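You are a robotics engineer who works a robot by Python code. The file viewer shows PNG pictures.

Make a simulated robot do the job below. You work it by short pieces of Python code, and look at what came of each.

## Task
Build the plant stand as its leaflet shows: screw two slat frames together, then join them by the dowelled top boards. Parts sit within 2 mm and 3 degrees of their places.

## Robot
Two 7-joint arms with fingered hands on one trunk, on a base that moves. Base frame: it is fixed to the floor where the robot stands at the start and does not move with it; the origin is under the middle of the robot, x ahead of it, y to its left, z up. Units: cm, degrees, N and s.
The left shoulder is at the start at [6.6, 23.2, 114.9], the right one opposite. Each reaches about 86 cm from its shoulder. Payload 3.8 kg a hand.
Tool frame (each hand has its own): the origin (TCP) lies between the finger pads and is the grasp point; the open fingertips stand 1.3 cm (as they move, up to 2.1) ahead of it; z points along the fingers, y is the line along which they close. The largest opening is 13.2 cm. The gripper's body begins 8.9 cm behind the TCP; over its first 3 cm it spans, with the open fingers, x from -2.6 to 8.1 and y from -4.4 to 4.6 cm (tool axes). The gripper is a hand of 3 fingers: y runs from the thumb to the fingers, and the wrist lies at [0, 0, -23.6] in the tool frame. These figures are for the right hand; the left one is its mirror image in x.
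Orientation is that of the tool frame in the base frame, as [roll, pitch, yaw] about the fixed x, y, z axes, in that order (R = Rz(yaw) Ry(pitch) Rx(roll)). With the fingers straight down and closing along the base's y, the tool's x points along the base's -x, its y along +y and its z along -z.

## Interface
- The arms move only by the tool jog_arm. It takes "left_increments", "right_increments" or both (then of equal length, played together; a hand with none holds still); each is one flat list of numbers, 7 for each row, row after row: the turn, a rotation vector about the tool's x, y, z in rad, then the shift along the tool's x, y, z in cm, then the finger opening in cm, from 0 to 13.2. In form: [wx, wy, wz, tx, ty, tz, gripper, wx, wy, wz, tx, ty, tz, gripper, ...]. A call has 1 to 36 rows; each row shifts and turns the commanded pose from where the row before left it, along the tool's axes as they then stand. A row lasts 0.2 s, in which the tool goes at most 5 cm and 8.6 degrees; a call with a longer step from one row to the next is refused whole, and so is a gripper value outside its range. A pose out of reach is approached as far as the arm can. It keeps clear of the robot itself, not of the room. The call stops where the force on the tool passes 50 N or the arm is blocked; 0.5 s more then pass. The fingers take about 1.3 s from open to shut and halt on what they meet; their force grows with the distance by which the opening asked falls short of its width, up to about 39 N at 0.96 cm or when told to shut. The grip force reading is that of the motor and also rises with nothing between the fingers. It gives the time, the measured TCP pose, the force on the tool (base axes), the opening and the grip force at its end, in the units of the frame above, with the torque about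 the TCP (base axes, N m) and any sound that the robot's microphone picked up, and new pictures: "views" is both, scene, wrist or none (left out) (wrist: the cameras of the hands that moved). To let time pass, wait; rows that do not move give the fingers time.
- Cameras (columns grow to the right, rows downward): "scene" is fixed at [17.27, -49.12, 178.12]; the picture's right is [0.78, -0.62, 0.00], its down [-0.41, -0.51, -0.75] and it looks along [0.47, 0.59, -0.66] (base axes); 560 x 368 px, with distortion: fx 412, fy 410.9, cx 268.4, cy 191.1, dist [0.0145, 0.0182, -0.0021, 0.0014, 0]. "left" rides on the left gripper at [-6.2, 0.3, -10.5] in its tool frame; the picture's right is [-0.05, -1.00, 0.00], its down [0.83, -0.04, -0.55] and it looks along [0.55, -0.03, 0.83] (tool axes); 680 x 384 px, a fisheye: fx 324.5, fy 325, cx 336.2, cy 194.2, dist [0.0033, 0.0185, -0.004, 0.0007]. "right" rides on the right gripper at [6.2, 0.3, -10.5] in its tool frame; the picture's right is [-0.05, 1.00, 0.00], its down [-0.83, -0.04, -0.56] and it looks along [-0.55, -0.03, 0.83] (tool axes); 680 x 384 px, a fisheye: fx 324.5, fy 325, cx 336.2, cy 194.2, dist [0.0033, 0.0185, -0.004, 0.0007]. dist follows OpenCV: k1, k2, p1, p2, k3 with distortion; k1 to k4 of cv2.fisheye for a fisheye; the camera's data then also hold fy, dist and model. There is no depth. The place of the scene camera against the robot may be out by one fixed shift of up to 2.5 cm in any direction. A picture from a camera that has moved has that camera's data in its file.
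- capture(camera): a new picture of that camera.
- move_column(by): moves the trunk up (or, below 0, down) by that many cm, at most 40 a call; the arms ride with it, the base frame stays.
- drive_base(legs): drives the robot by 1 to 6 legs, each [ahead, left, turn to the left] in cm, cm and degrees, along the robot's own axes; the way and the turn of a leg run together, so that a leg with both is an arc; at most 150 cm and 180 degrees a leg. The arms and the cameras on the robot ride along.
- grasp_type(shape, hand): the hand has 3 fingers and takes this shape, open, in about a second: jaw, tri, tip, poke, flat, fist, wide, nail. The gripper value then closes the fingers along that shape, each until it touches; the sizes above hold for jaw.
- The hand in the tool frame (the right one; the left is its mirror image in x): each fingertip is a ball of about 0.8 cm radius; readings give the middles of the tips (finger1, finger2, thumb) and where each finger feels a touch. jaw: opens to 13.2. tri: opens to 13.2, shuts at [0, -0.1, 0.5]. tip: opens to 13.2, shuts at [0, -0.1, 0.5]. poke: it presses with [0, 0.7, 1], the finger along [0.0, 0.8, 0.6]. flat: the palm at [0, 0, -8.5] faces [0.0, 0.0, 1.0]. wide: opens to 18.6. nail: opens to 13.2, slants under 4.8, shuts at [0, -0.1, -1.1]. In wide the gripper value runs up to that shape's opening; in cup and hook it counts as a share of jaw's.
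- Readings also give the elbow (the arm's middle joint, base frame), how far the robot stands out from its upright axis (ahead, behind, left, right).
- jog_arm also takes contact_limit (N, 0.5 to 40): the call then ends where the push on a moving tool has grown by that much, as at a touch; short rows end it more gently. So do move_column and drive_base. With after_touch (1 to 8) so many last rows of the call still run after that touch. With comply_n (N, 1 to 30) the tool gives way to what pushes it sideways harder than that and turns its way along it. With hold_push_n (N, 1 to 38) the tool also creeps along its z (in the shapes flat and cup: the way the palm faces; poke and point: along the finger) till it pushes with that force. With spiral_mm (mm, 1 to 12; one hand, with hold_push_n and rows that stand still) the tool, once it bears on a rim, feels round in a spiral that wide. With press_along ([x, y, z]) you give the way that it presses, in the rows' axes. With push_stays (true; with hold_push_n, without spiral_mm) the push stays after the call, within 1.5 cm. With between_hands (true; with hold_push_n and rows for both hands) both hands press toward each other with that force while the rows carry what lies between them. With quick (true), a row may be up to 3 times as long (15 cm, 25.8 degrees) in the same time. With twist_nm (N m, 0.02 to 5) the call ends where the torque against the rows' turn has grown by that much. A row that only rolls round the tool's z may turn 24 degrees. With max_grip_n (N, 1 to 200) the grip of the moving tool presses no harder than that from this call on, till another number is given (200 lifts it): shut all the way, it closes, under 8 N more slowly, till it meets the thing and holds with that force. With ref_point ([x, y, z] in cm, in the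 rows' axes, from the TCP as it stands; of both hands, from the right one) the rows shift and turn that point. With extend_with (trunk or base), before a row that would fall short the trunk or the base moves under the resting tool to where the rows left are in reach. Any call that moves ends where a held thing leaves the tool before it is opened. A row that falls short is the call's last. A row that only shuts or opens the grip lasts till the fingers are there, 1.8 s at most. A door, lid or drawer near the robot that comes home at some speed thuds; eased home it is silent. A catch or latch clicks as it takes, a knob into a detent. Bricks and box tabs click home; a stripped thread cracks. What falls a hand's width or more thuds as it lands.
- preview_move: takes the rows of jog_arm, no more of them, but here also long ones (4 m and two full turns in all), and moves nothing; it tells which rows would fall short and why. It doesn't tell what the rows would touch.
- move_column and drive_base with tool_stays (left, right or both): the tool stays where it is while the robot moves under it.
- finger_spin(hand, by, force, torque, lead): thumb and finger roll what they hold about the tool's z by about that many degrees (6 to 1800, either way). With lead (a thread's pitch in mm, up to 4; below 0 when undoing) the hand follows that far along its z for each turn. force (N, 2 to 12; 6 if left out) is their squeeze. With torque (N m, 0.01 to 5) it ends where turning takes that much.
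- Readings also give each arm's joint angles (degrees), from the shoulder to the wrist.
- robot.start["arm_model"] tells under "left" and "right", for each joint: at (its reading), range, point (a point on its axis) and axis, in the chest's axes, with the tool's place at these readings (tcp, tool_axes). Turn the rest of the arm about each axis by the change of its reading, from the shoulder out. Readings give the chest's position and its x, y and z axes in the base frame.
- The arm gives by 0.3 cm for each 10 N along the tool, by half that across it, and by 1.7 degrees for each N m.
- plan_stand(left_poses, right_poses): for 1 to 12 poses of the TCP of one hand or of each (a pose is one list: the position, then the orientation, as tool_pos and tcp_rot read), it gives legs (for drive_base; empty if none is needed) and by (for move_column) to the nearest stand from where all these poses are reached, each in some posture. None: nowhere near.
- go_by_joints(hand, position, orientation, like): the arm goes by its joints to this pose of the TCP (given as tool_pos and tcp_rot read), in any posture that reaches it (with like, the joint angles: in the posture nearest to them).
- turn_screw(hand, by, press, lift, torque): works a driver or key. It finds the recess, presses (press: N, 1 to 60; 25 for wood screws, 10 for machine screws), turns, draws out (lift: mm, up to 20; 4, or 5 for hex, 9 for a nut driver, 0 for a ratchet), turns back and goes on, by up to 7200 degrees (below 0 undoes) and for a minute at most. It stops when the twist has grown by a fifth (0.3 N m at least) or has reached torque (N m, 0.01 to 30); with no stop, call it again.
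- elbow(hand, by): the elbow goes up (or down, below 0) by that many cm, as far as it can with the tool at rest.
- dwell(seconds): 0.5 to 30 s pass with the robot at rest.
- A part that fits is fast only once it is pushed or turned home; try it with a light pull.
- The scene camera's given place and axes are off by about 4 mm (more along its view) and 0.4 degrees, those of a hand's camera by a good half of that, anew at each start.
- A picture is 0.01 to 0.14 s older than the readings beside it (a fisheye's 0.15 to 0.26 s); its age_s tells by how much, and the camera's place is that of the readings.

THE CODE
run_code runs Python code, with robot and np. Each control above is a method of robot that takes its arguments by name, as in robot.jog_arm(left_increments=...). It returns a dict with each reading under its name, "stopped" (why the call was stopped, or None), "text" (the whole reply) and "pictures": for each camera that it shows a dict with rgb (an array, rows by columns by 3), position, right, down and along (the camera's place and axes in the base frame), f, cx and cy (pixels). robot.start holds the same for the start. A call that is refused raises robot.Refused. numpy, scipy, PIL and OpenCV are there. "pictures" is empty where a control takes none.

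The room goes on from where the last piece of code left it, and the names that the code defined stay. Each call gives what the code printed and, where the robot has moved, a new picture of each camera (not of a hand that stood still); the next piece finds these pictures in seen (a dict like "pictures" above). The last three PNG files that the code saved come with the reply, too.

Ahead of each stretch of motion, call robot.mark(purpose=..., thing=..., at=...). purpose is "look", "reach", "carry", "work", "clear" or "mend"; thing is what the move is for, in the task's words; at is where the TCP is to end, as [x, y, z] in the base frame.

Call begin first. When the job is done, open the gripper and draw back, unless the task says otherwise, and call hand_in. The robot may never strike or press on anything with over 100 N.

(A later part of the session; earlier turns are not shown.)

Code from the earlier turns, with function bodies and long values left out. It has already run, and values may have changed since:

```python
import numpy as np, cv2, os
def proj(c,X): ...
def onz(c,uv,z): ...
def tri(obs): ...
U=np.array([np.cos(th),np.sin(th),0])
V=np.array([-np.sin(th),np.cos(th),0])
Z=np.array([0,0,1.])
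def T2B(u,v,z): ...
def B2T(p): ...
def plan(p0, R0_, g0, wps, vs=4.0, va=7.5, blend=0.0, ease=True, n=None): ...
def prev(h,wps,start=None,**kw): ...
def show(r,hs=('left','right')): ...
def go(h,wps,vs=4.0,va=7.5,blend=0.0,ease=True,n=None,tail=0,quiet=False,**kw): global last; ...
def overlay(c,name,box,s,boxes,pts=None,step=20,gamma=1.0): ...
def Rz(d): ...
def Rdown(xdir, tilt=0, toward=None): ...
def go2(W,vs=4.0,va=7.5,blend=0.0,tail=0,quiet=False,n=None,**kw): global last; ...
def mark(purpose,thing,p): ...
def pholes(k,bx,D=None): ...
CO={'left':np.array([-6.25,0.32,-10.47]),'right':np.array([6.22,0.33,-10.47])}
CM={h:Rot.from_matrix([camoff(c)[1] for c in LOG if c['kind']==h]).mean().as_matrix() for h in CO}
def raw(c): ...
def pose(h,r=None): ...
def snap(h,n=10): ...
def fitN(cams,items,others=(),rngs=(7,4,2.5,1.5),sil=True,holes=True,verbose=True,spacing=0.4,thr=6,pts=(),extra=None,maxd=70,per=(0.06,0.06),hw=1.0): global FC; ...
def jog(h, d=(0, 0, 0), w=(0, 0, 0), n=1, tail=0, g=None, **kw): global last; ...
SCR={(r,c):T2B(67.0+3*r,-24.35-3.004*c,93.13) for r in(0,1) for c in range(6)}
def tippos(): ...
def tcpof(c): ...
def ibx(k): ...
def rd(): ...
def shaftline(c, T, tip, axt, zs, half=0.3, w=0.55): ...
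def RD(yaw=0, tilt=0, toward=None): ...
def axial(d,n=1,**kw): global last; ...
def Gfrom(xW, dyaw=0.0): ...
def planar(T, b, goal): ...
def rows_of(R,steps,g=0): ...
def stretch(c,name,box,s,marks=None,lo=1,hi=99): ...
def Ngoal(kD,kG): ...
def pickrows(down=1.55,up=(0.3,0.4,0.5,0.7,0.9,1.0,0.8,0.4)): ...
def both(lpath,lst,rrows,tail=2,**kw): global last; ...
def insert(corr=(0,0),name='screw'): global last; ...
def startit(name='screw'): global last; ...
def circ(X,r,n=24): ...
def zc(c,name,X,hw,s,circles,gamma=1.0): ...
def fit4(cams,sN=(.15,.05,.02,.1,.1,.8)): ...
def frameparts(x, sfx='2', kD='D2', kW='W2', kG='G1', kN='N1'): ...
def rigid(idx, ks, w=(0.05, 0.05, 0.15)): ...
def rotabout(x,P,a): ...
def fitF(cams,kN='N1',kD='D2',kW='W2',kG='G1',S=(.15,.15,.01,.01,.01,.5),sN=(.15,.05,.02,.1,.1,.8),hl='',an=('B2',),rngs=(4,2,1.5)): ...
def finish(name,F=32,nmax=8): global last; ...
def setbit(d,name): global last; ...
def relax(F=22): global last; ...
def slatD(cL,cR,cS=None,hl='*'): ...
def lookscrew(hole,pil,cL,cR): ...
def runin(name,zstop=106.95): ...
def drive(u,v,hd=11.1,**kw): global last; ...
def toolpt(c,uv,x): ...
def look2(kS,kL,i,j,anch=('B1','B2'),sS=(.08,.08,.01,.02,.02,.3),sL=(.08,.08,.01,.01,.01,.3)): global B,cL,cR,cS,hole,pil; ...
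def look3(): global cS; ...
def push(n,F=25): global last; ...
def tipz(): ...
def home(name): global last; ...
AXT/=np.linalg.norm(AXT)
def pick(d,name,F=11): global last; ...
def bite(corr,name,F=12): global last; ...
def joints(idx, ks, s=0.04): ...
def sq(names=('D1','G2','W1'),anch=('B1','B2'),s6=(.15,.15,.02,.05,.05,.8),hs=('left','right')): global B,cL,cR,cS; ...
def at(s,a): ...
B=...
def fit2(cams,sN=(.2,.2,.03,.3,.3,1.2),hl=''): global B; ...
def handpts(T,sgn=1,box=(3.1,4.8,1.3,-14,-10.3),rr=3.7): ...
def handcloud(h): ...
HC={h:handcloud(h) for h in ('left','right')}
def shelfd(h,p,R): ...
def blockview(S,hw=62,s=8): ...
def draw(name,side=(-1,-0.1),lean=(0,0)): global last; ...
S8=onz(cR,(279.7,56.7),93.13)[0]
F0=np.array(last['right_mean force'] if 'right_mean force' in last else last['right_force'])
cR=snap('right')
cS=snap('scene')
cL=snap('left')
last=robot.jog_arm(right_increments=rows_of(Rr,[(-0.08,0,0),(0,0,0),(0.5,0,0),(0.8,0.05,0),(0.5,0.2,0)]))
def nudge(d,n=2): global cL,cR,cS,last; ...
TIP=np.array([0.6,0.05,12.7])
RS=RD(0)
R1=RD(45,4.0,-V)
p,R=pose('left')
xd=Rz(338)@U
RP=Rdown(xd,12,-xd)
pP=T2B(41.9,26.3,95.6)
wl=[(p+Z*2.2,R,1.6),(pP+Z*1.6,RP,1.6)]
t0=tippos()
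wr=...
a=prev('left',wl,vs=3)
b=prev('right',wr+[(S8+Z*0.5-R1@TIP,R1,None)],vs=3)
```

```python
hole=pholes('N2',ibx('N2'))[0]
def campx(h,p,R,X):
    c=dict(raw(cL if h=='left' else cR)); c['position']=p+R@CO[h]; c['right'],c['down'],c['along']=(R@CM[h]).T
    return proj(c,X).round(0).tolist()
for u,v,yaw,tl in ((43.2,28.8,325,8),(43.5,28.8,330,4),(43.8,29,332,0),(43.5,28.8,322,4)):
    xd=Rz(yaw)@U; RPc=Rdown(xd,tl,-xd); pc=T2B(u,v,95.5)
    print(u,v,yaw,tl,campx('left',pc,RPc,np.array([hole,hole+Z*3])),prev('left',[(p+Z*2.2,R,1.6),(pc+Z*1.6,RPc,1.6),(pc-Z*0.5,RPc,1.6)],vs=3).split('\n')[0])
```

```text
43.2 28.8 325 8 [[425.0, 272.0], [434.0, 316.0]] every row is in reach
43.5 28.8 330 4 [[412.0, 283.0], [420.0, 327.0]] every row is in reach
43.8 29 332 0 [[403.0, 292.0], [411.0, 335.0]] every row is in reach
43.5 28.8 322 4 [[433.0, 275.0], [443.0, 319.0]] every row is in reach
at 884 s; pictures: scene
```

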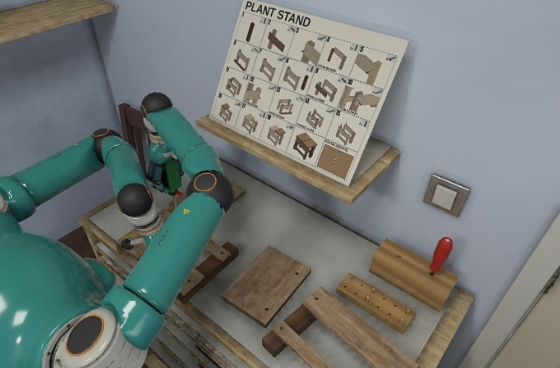

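```python
xd=Rz(327)@U; RP=Rdown(xd,7,-xd); pP=T2B(42.6,27.9,95.5); wl=[(p+Z*2.4,R,1.6),(pP+Z*1.8,RP,1.6)]
a=prev('left',wl+[(pP-Z*0.5,RP,1.6)],vs=3); print(a,campx('left',pP,RP,np.array([hole,hole+Z*3])))
if a.startswith('every'):
    mark('reach','last screw in the block; frame 2 to steady',S8+Z*0.5-R1@TIP)
    wr[3]=(T2B(61.5,-27.0,95.8)-R1@TIP,R1,None)
    go2({'left':wl,'right':wr},vs=3.0,va=7,blend=0.4,tail=0)
    go('right',[(S8+Z*0.75-U*0.2-V*0.2-R1@TIP,R1,None),(S8+Z*0.45-V*0.04-R1@TIP,R1,None)],vs=0.45,blend=0.3,tail=2,contact_limit=3)
    cR=snap('right'); print('tip-screw',B2T(tippos()-S8),'shelf',shelfd('right',*pose('right'))); S=SCR[(1,0)]; blockview(S)
```

```text
every row is in reach
left fingertips at the last pose, as now bent (base frame): [[34.8, 34.7, 93.7], [37.0, 33.9, 94.0], [37.1, 37.3, 94.0]] [[437.0, 276.0], [446.0, 319.0]]
left T [42.67 28.12 96.7 ] rot [-179.2, -6.9, -22.1] F [0.2, -0.2, 0.3] w 1.7 gf 0.0 J [92.9, 64.5, -52.8, 141.3, -85.0, 95.7, 154.5]
  err [ 0.15  0.12 -0.56] 0.82 t 889.3
right T [ 68.45 -26.2  107.25] rot [-177.3, 5.0, -33.6] F [0.5, 0.5, -3.5] w 3.63 gf 38.5 J [108.3, 68.8, -66.0, 49.8, -83.1, 108.1, -37.1]
  err [0.21 0.04 0.08] 0.28 t 889.3
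right T [ 69.61 -25.3  106.36] rot [-176.8, 4.9, -33.5] F [-0.3, 0.3, -2.8] w 3.63 gf 38.8 J [108.0, 66.5, -66.1, 47.7, -83.5, 106.7, -37.4]
  err [-0.1   0.08  0.04] 0.44 t 891.6
tip-screw [-0.02  0.06  0.49] shelf 0.4929238497354582
at 892 s; pictures: scene, right, left, a.png, b.png
```

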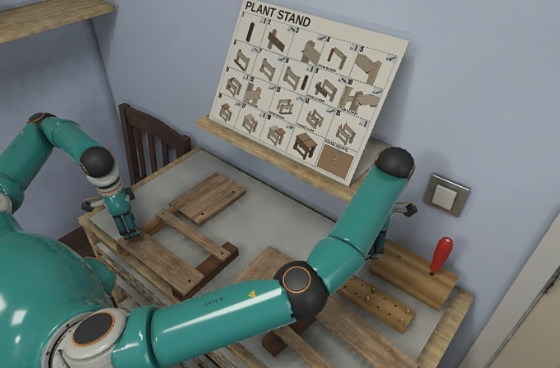

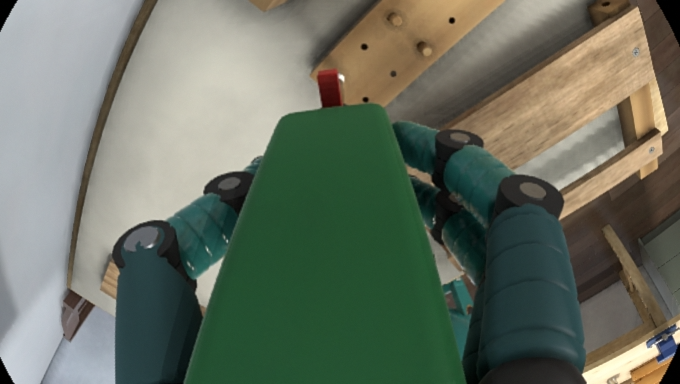

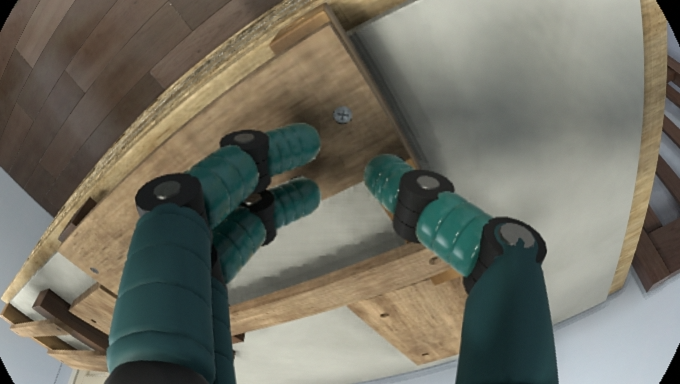

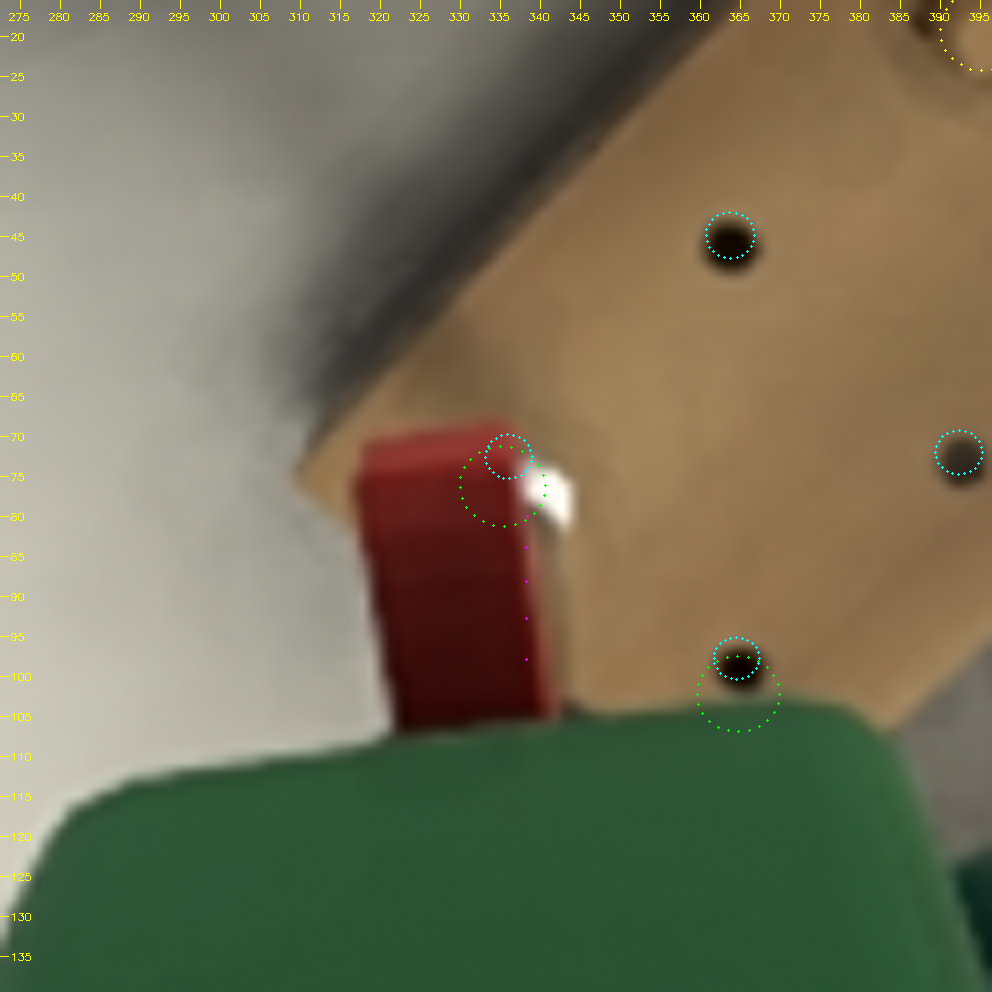

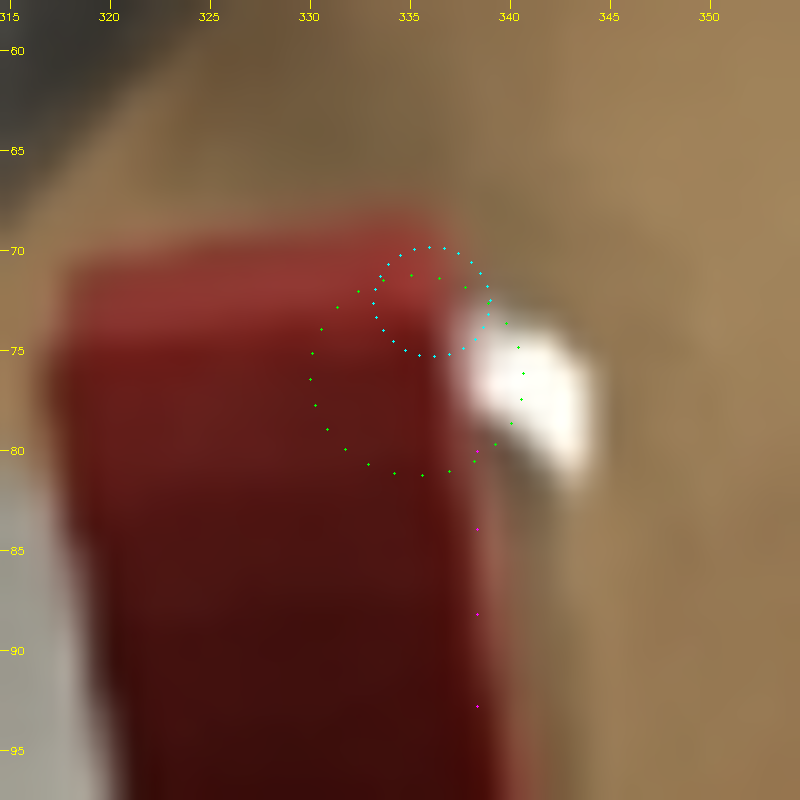

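```python
TIP=np.array([0.63,0.1,12.7]); STIP=TIP+2.3*AXT
Xh=onz(cR,(339.0,78.4),93.13)[0]; e=B2T(Xh-tippos()); print(e,B2T(Xh-S))
p,R=pose('right'); ax=[float(a) for a in AXT]; mark('work','screw 8 (take it on the bit)',p-Z*0.8)
last=robot.jog_arm(right_increments=rows_of(R,[(e[0]-0.01,e[1]-0.03,-0.2),(0,0,-0.2),(0,0,-0.15),(0,0,-0.1)]+[(0,0,0)]*3),hold_push_n=5,press_along=ax); rd(); print(B2T(tippos()-S))
e=B2T(S+T2B(-0.16,-0.26,0)-tippos()); print(e)
last=robot.jog_arm(right_increments=rows_of(R,[(e[0]/2,e[1]/2,0)]*2+[(0,0,0)]*2),hold_push_n=6,press_along=ax); rd(); print(B2T(tippos()-S))
last=robot.jog_arm(right_increments=rows_of(R,[(0,-0.03,-0.05)]+[(0,0,0)]*4),hold_push_n=11,press_along=ax); rd(); print(B2T(tippos()-S))
last=robot.jog_arm(right_increments=rows_of(R,[(0,0,0)]*3),hold_push_n=4,press_along=ax); rd(); print(B2T(tippos()-S))
cR=snap('right'); blockview(S)
```

```text
[-0.02  0.07 -0.49] [-0.3  -0.06  0.  ]
t 893.2 z 105.56 F [0.3, 0.2, 2.1] M [-0.03, -0.05, 0.03] None None []
[-0.27 -0.1  -0.25]
[ 0.11 -0.16  0.25]
t 894.4 z 105.55 F [-0.2, -0.2, 1.8] M [0.08, 0.0, 0.01] None None []
[-0.3 -0.2 -0.3]
t 895.7 z 105.52 F [0.4, -1.8, 8.1] M [-0.04, 0.06, 0.04] None None []
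[-0.31 -0.23 -0.33]
t 896.6 z 105.52 F [0.9, 0.0, 1.0] M [0.05, -0.05, 0.0] None None []
[-0.17 -0.22 -0.33]
at 897 s; pictures: scene, right, a.png, b.png
```

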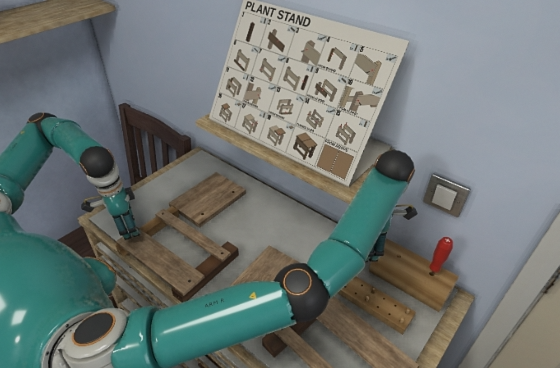

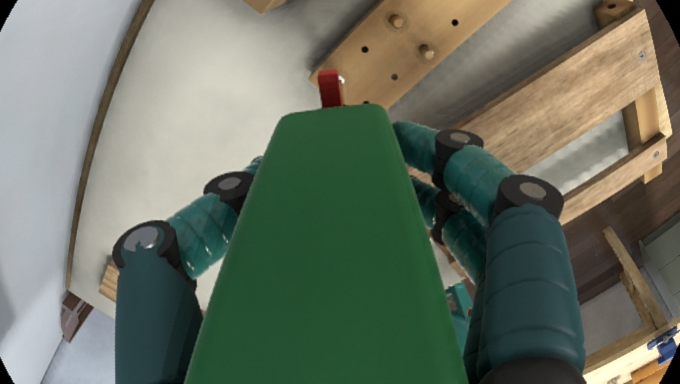

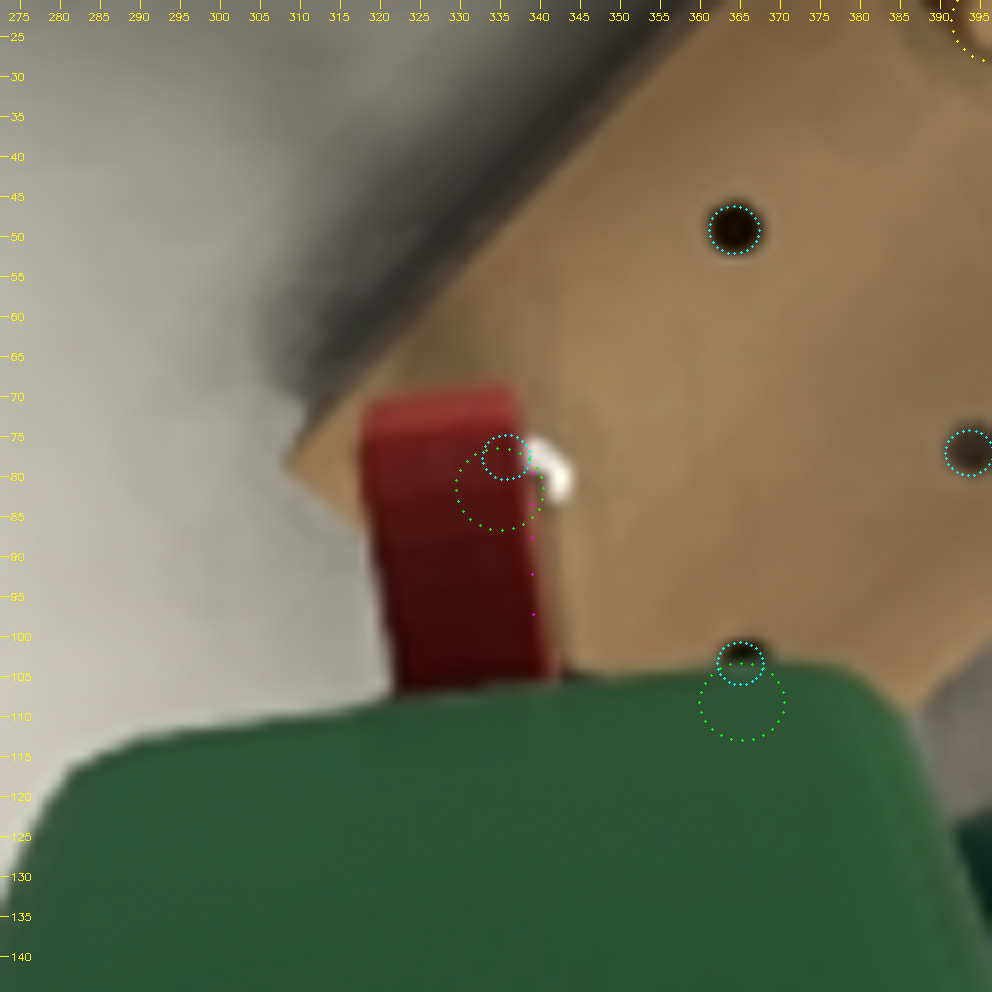

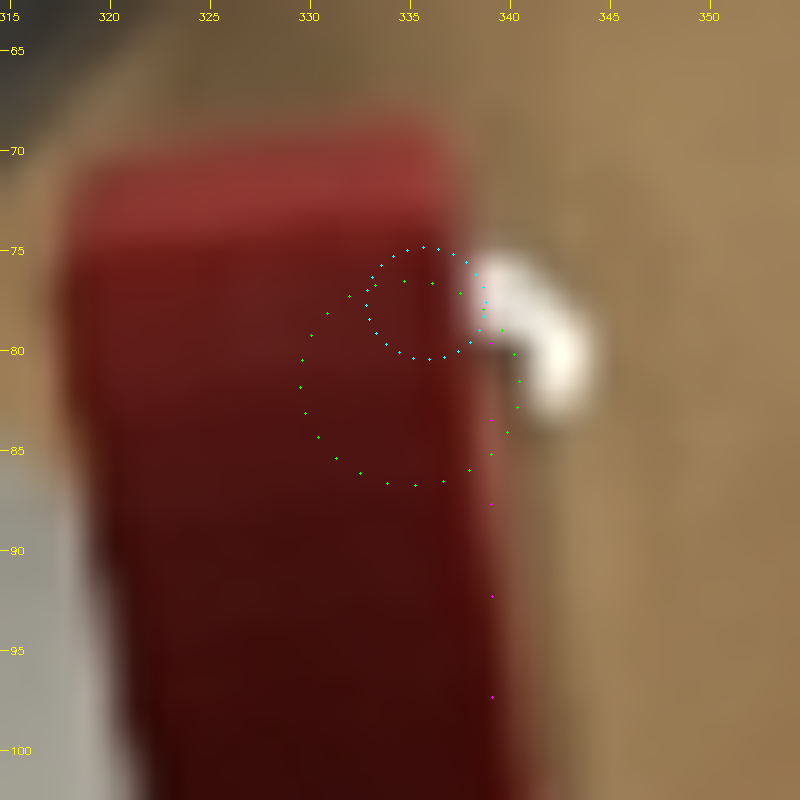

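```python
p,R=pose('right'); mark('carry','screw 8',p+Z*4); rows=[]
for d in (0.2,0.3,0.4,0.5,0.6,0.3): rows+=[0,0,0]+[float(a) for a in -AXT*d]+[0]
rows+=rows_of(R,[(-0.2,-0.3,0.45),(-0.6,-0.55,0.5),(-0.9,-0.5,0.4),(-0.6,-0.2,0.2),(0,0,0),(0,0,0)])
last=robot.jog_arm(right_increments=rows); rd()
cR=snap('right'); blockview(S); print(shelfd('right',*pose('right')))
hole=pholes('N2',ibx('N2'))[0]; X=hole+Z*0.7
wr=[(T2B(60,-26,96.0)-RD(35,2,-V)@STIP,RD(35,2,-V),None),(T2B(56,-10,96.4)-RD(10)@STIP,RD(10),None),(T2B(54.2,20,96.3)-RS@STIP,RS,None),(X+Z*0.6-RS@STIP,RS,None),(X-RS@STIP,RS,None)]
print(prev('right',wr+[(X-Z*2.6-RS@STIP,RS,None)],vs=3)); print([round(shelfd('right',a,b),2) for a,b,g in plan(*pose('right'),0,wr,vs=3,blend=0.5)])
```

```text
t 899.4 z 109.26 F [-0.4, 0.2, -2.9] M [0.01, 0.02, -0.03] None None []
1.8212144236325258
every row is in reach
right fingertips at the last pose, as now bent (base frame): [[44.7, 37.2, 106.7], [44.1, 39.5, 106.9], [49.5, 39.3, 107.1]]
[1.69, 1.46, 2.38, 2.41, 2.81, 3.46, 4.13, 4.81, 5.41, 5.65, 5.83, 6.01, 6.2, 6.38, 6.57, 6.75, 6.93, 7.12, 7.32, 7.64, 8.43, 9.52, 10.0]
at 899 s; pictures: scene, right, a.png, b.png
```

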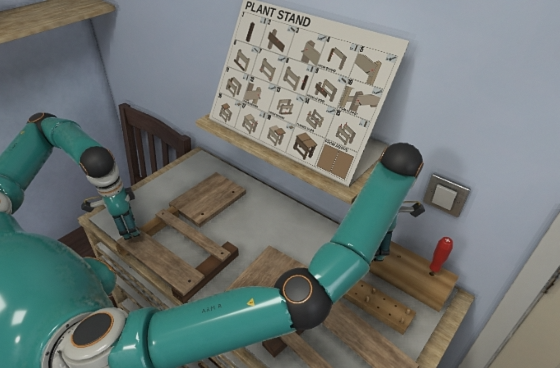

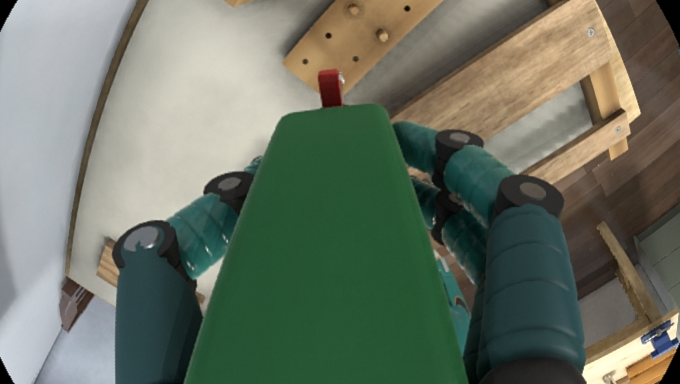

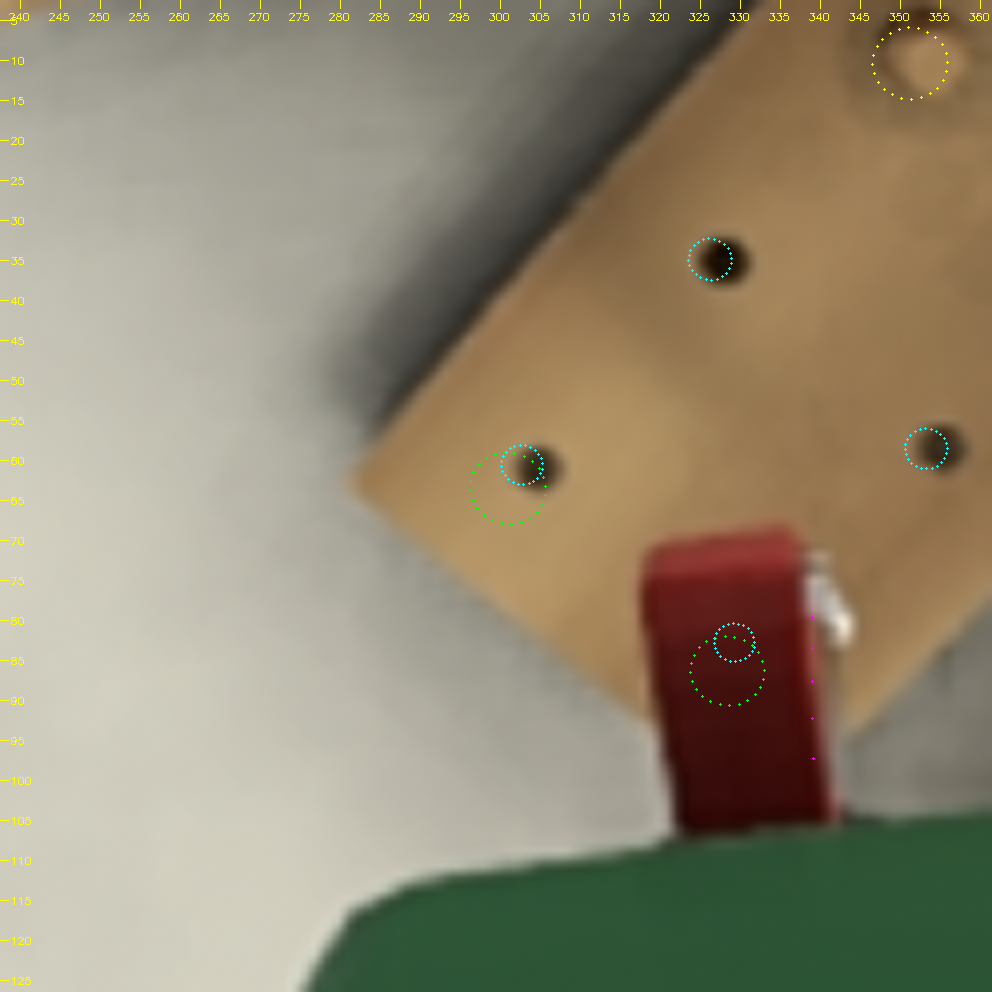

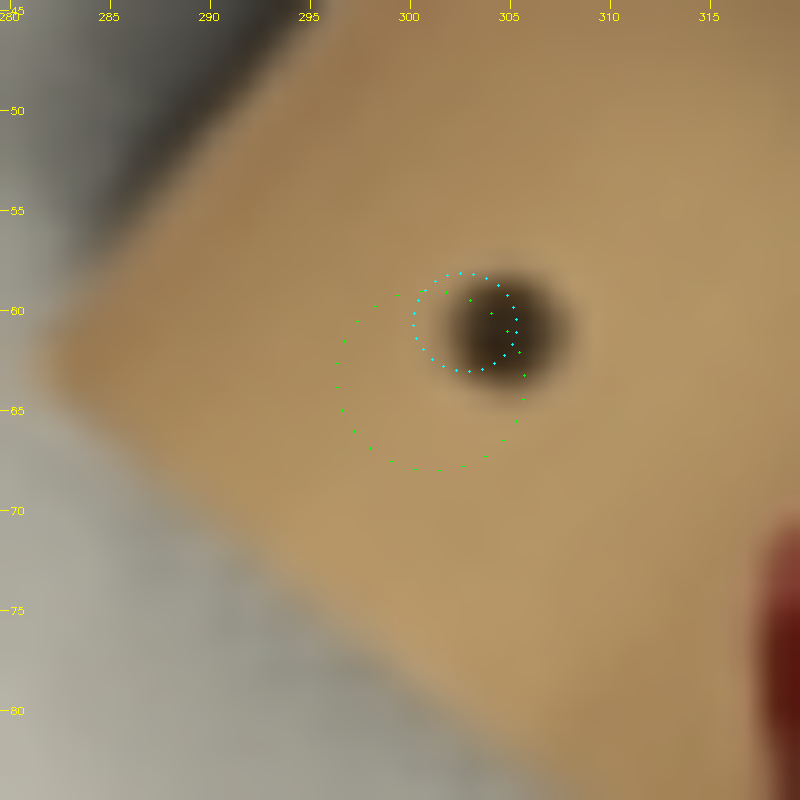

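```python
mark('carry','screw 8',X-RS@STIP)
go2({'right':wr,'left':[(pP+Z*0.3,RP,1.6)]},vs=3.0,blend=0.5,tail=0)
p,R=pose('left'); mark('work','frame 2 (hold it down)',pP)
last=robot.jog_arm(left_increments=rows_of(R,[(0,0,-0.2),(0,0,-0.15),(0,0,-0.1),(0,0,-0.1),(0,0,-0.1)]+[(0,0,0)]*5,1.6),hold_push_n=18,push_stays=True,press_along=[float(a) for a in R.T@(-Z)]); show(last); print(last['left_fingertips'])
cR=snap('right'); cS=snap('scene'); cL=snap('left'); fit2([cL,cS,cR],sN=(.1,.1,.02,.05,.05,.5),hl='*')
hole=pholes('N2',B[3])[0]; pil=pholes('G2',B[1])[1]; cL,cS,cR=FC; lookscrew(hole,pil,cL,cR); overlay(cR,'c.png',(230,20,480,140),5,B[:4]); print('tip-hole',B2T(tippos()-hole))
```

```text
right T [ 53.72  29.2  110.  ] rot [179.8, 2.2, -78.7] F [-0.1, -0.2, -2.8] w 3.62 gf 38.9 J [133.6, 18.7, -72.4, 65.0, -68.8, 97.9, 77.9]
  err [0.41 0.13 0.23] 0.33 t 904.4
left T [42.39 27.98 95.75] rot [179.8, -7.0, -21.5] F [0.4, -0.3, 0.2] w 1.7 gf 0.1 J [92.3, 64.8, -52.2, 142.1, -85.3, 95.0, 155.4]
  err [-0.18  0.02 -0.03] 0.46 t 904.4
left T [42.47 27.87 95.31] rot [179.9, -7.0, -21.6] F [-2.0, 1.2, 21.2] w 1.59 gf 0.0 J [91.7, 64.4, -52.6, 142.1, -86.3, 95.1, 155.3]
right T [ 53.52  29.15 110.12] rot [179.9, 2.3, -78.7] F [-0.6, 0.0, -4.0] w 3.62 gf 38.8 J [133.5, 18.8, -72.4, 65.2, -68.8, 97.8, 78.0]
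[[-1.12, 1.01, 0.33], [1.21, 1.61, 0.5], [0.04, -1.8, 0.45]]
D1 ctr [48.3   5.71 91.69] rpy [   0.      0.   -178.98]
G2 ctr [47.7  29.04 91.67] rpy [  -0.     -0.   -179.43]
W1 ctr [42.01 16.97 93.62] rpy [ 0.   -0.   91.38]
N2 ctr [53.4  17.15 93.62] rpy [-0.01 -0.   91.56]
hole-pilot D [-0.04  0.    0.89] G [-0.08  0.04  0.93]
tip-hole [0.25 0.1  3.33]
at 907 s; pictures: scene, right, left, a.png, b.png, c.png
```

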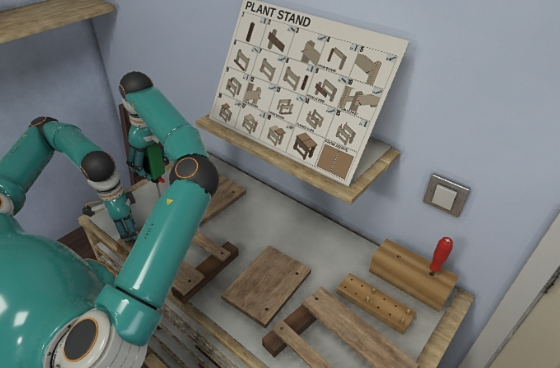

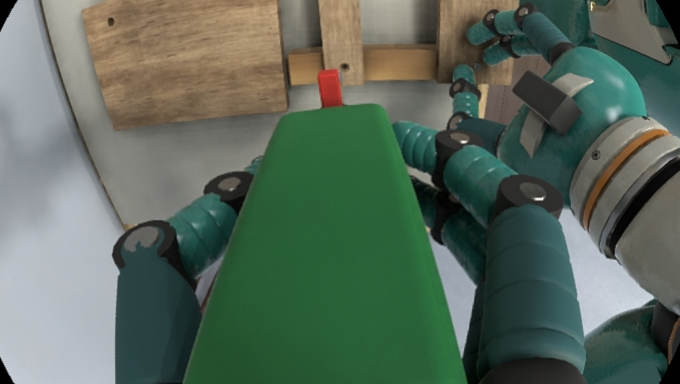

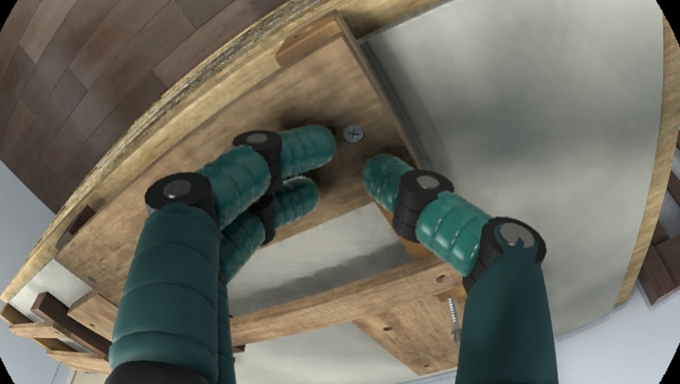

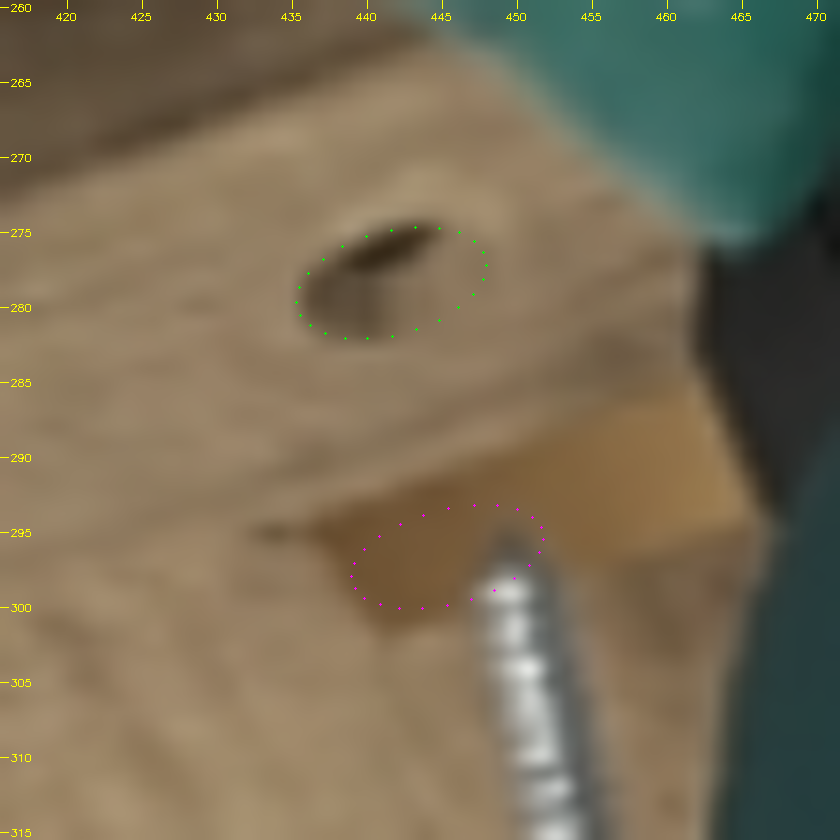

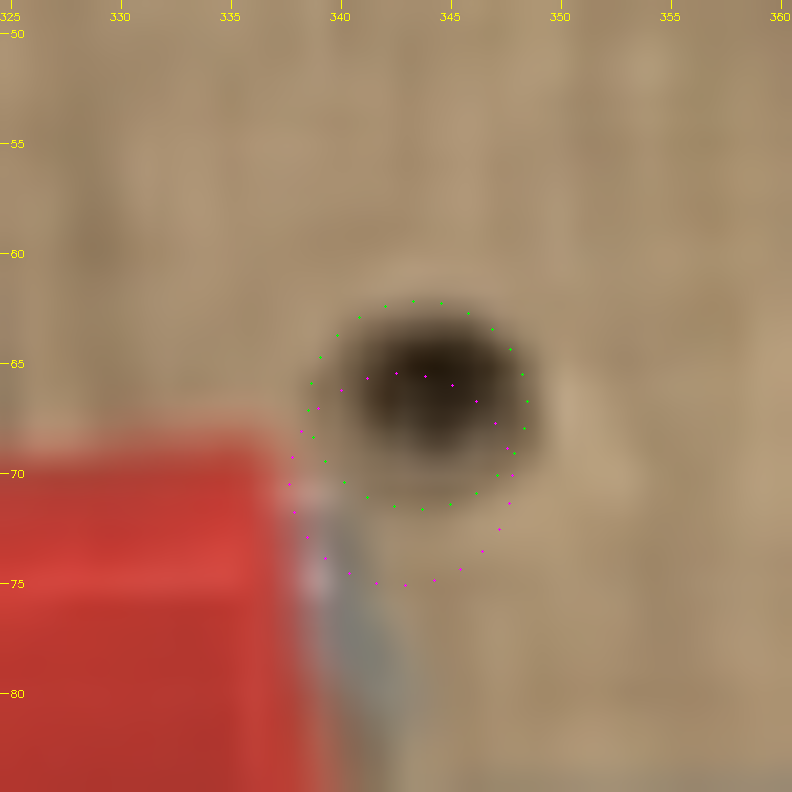

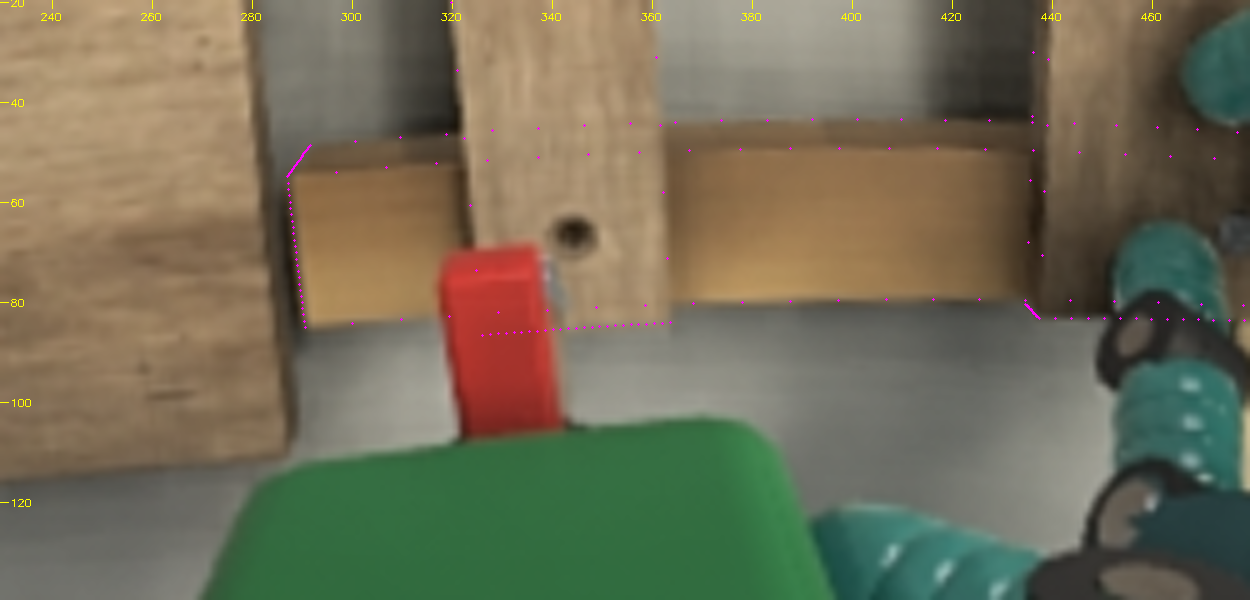

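```python
Xp,res=tri([(cL,(449.4,294.8)),(cR,(338.7,70.8))]); print('point',B2T(Xp),res,'minus hole',B2T(Xp-hole),'minus pil',B2T(Xp-pil))
p,R=pose('right'); print((Xp-p)@R); e=(hole+pil)/2-Xp; e[2]=0
print(prev('right',[(p+e-Z*0.7,R,None),(p+e-Z*2.2,R,None),(p+e-Z*4.4,R,None)],vs=0.7))
TL=pose('left'); QL=TL[0]+HC['left']@TL[1].T
for dz in (0,2,3.8):
    K=np.array([[x,y,z] for x in (-1.2,1.2) for y,z in ((3.4,-1.7),(4.4,-3.2),(5.5,-4.7),(4.6,-6.5),(3.8,-8.3))]); Q=p+e-Z*dz+K@R.T
    print(dz,np.linalg.norm(Q[:,None]-QL[None],axis=2).min().round(2)-1.15)
```

```text
point [53.49 29.06 95.09] [0.07, 0.07] minus hole [0.41 0.12 1.02] minus pil [0.33 0.15 1.95]
[ 0.71 -0.07 15.01]
every row is in reach
right fingertips at the last pose, as now bent (base frame): [[44.4, 37.0, 104.9], [43.7, 39.3, 105.1], [49.2, 39.1, 105.3]]
0 2.45
2 2.67
3.8 1.6600000000000001
at 907 s; pictures: scene
```

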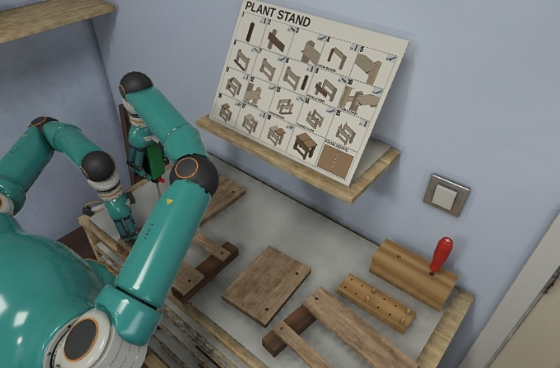

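```python
e=B2T(e); jog('right',(e[0],e[1],-0.75),n=3,tail=2)
LK=('N2','G2',0,1,('B1','W1')); look2(*LK)
```

```text
right T [ 53.21  29.02 109.33] rot [179.8, 2.3, -79.2] F [0.3, -1.5, -3.1] w 3.62 gf 39.1 J [132.9, 19.6, -72.5, 67.8, -68.9, 96.8, 79.9]
N2 [53.4  17.14 91.61] G2 [  47.67   29.04 -179.41] hole [53.06 28.94 94.06] hole-pil [-0.06  0.03  0.93]
hole px L [[438.58 276.65]] R [[338.73  70.54]]
at 908 s; pictures: scene, right, a.png, b.png
```

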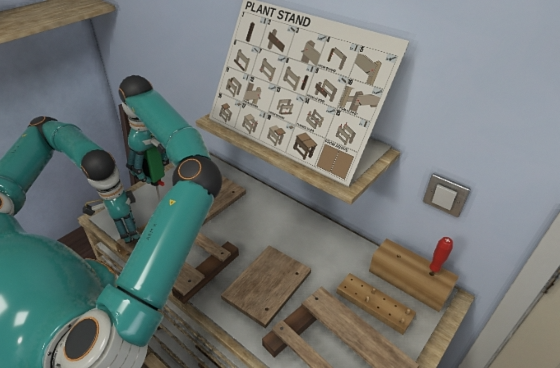

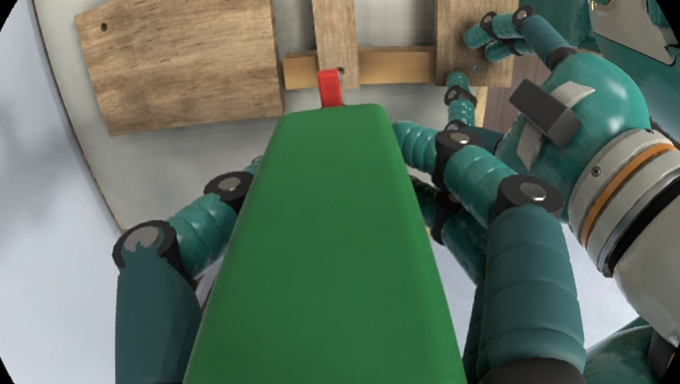

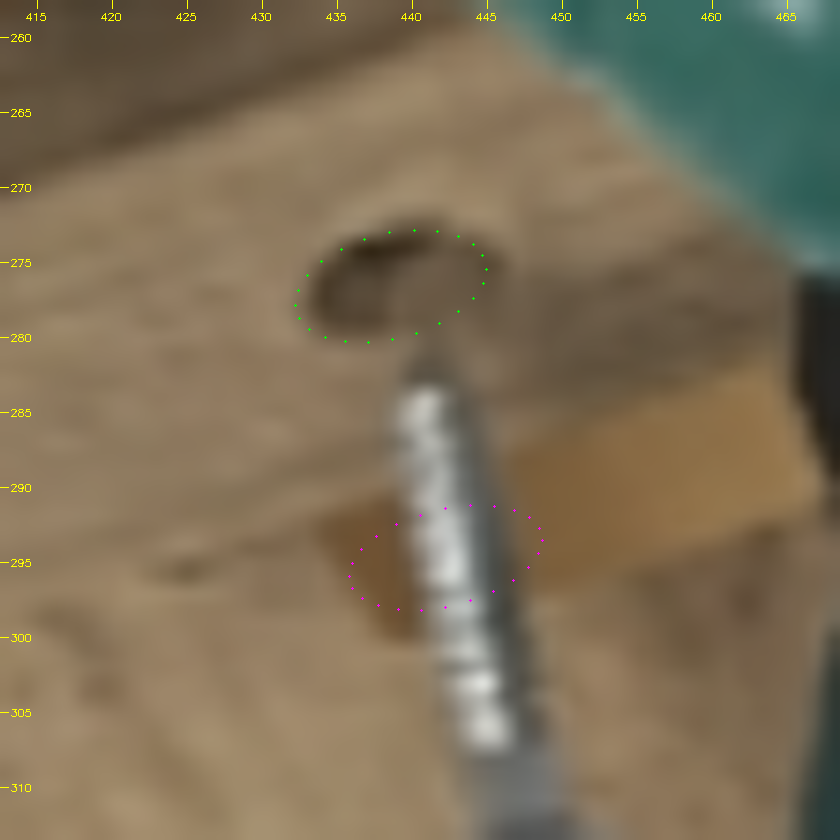

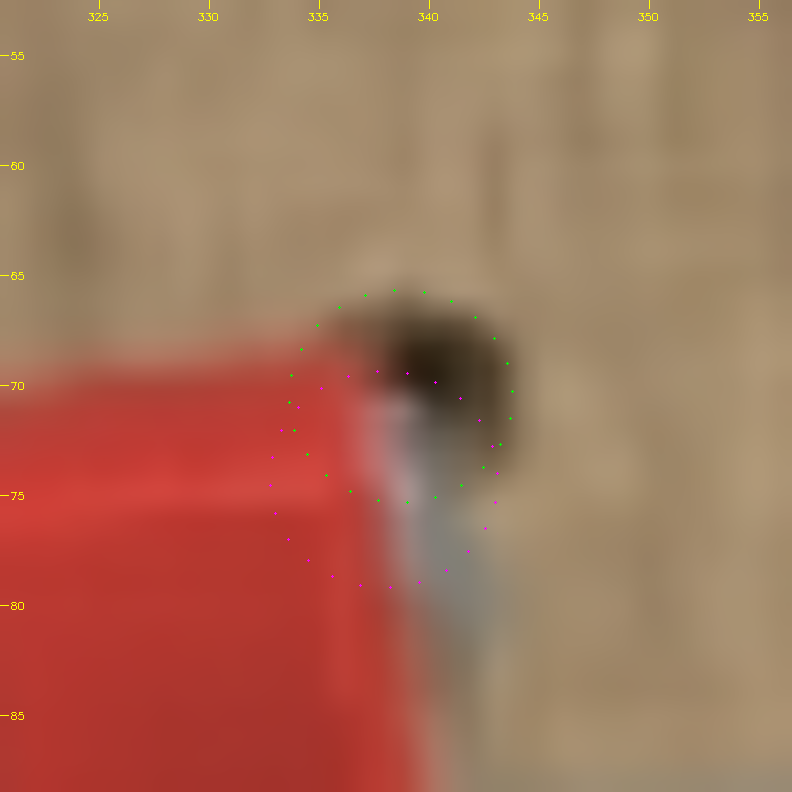

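```python
Xp,res=tri([(cL,(440.9,280.0)),(cR,(338.7,70.8))]); Xh,r2=tri([(cL,(439.2,276.2)),(cR,(339.1,70.9))]); print(B2T(Xp-Xh),res,r2,B2T(Xh))
e=B2T(Xh-Xp)+[0.03,-0.03,0]
pr,Rr=pose('right'); mark('carry','screw 8 (into its hole)',pr-Z*1.4)
st=[(e[0],e[1],-0.15),(0,0,-0.25),(0,0,-0.25),(0.01,-0.01,-0.2)]+[(0,0,-0.2)]*6
last=robot.jog_arm(right_increments=rows_of(Rr,st),contact_limit=4); rd(); print('tip z',tipz())
look2(*LK); show(last)
```

```text
[ 0.05 -0.01  0.25] [0.07, 0.07] [0.01, 0.01] [53.04 28.98 94.06]
t 910.8 z 107.87 F [0.6, -0.7, -2.5] M [-0.01, 0.01, -0.01] None stopped in row 9 (right hand): the force on the tool changed by as much as was asked; the commanded pose now lies on the row's line, as far along as the tool got []
tip z 95.15537424709817
N2 [53.42 17.1  91.59] G2 [  47.68   29.04 -179.36] hole [53.1  28.89 94.06] hole-pil [-0.04 -0.02  0.93]
hole px L [[439.81 277.68]] R [[337.66  75.06]]
STOPPED stopped in row 9 (right hand): the force on the tool changed by as much as was asked; the commanded pose now lies on the row's line, as far along as the tool got
left T [42.46 27.89 95.58] rot [179.3, -6.9, -21.6] F [0.2, 0.9, 18.5] w 1.55 gf 0.2 J [91.5, 64.8, -52.2, 141.8, -85.8, 94.7, 155.0]
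right T [ 53.07  28.9  107.87] rot [179.8, 2.3, -79.2] F [0.6, -0.7, -2.5] w 3.62 gf 39.2 J [131.6, 19.8, -73.1, 69.6, -69.7, 95.4, 80.7]
at 911 s; pictures: scene, right, a.png, b.png
```

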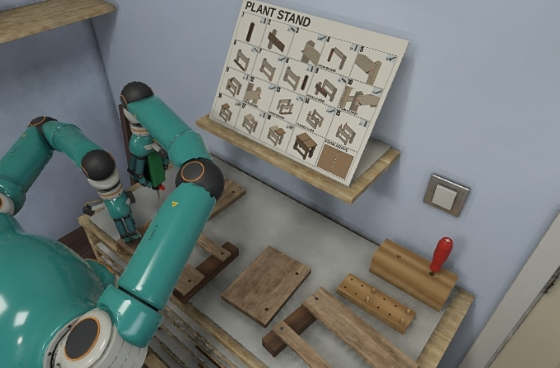

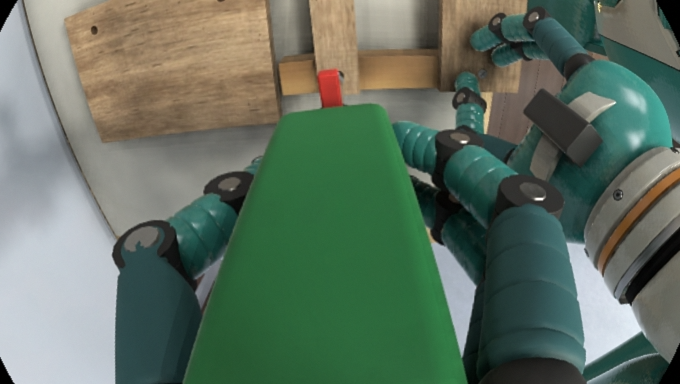

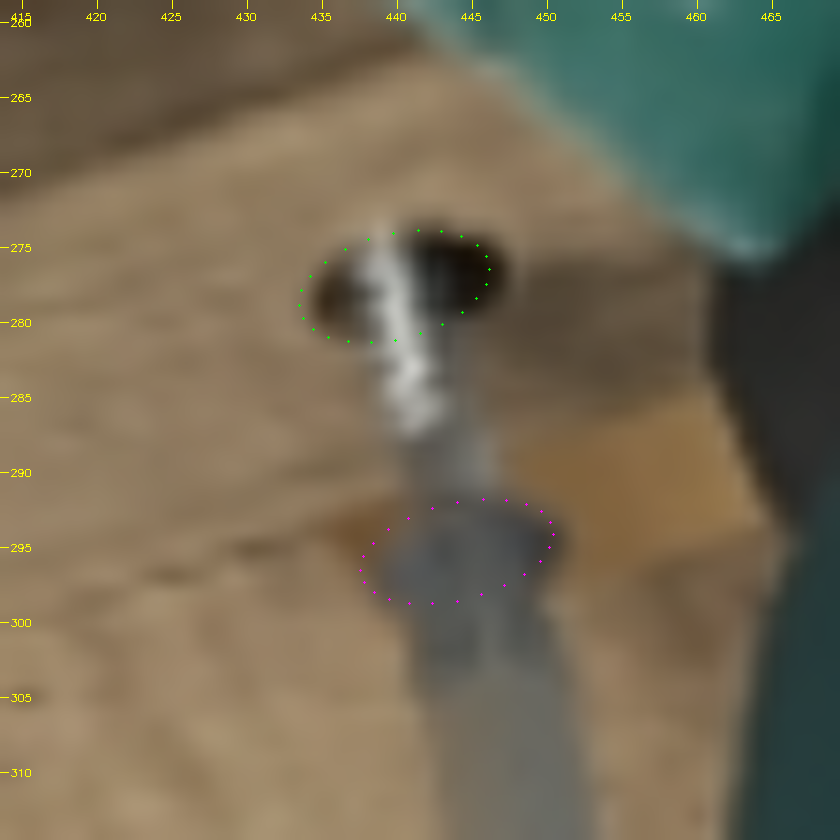

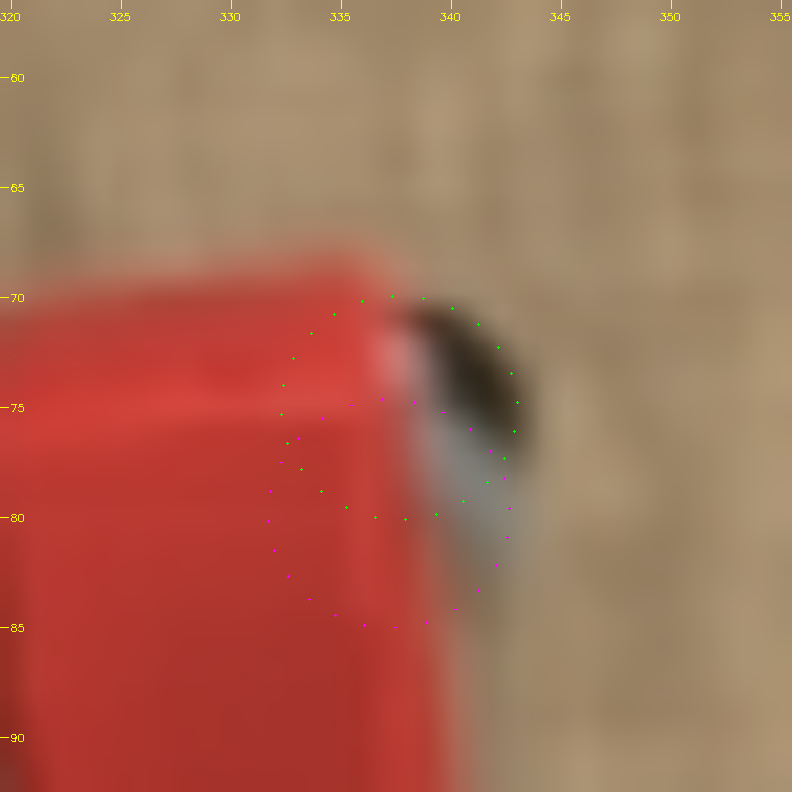

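```python
import inspect
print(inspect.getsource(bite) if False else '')
ok=bite((-0.03,-0.03),'screw 8')
print('ok',ok)
if ok: home('screw 8')
```

```text
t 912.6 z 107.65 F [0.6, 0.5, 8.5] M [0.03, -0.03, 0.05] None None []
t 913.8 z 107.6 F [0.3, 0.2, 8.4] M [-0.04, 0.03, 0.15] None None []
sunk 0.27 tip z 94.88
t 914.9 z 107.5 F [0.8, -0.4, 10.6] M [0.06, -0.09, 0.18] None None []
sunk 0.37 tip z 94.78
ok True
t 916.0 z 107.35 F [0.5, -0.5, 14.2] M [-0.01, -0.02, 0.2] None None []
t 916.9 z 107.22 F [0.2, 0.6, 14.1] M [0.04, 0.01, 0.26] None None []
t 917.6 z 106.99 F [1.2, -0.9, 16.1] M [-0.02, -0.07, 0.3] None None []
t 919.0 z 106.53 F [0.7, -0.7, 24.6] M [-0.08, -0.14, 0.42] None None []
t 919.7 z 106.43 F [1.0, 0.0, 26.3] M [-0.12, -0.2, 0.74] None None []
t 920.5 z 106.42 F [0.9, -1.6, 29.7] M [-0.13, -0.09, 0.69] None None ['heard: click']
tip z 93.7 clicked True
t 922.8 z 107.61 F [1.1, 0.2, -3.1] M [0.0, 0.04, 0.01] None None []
at 923 s; pictures: scene, right
```

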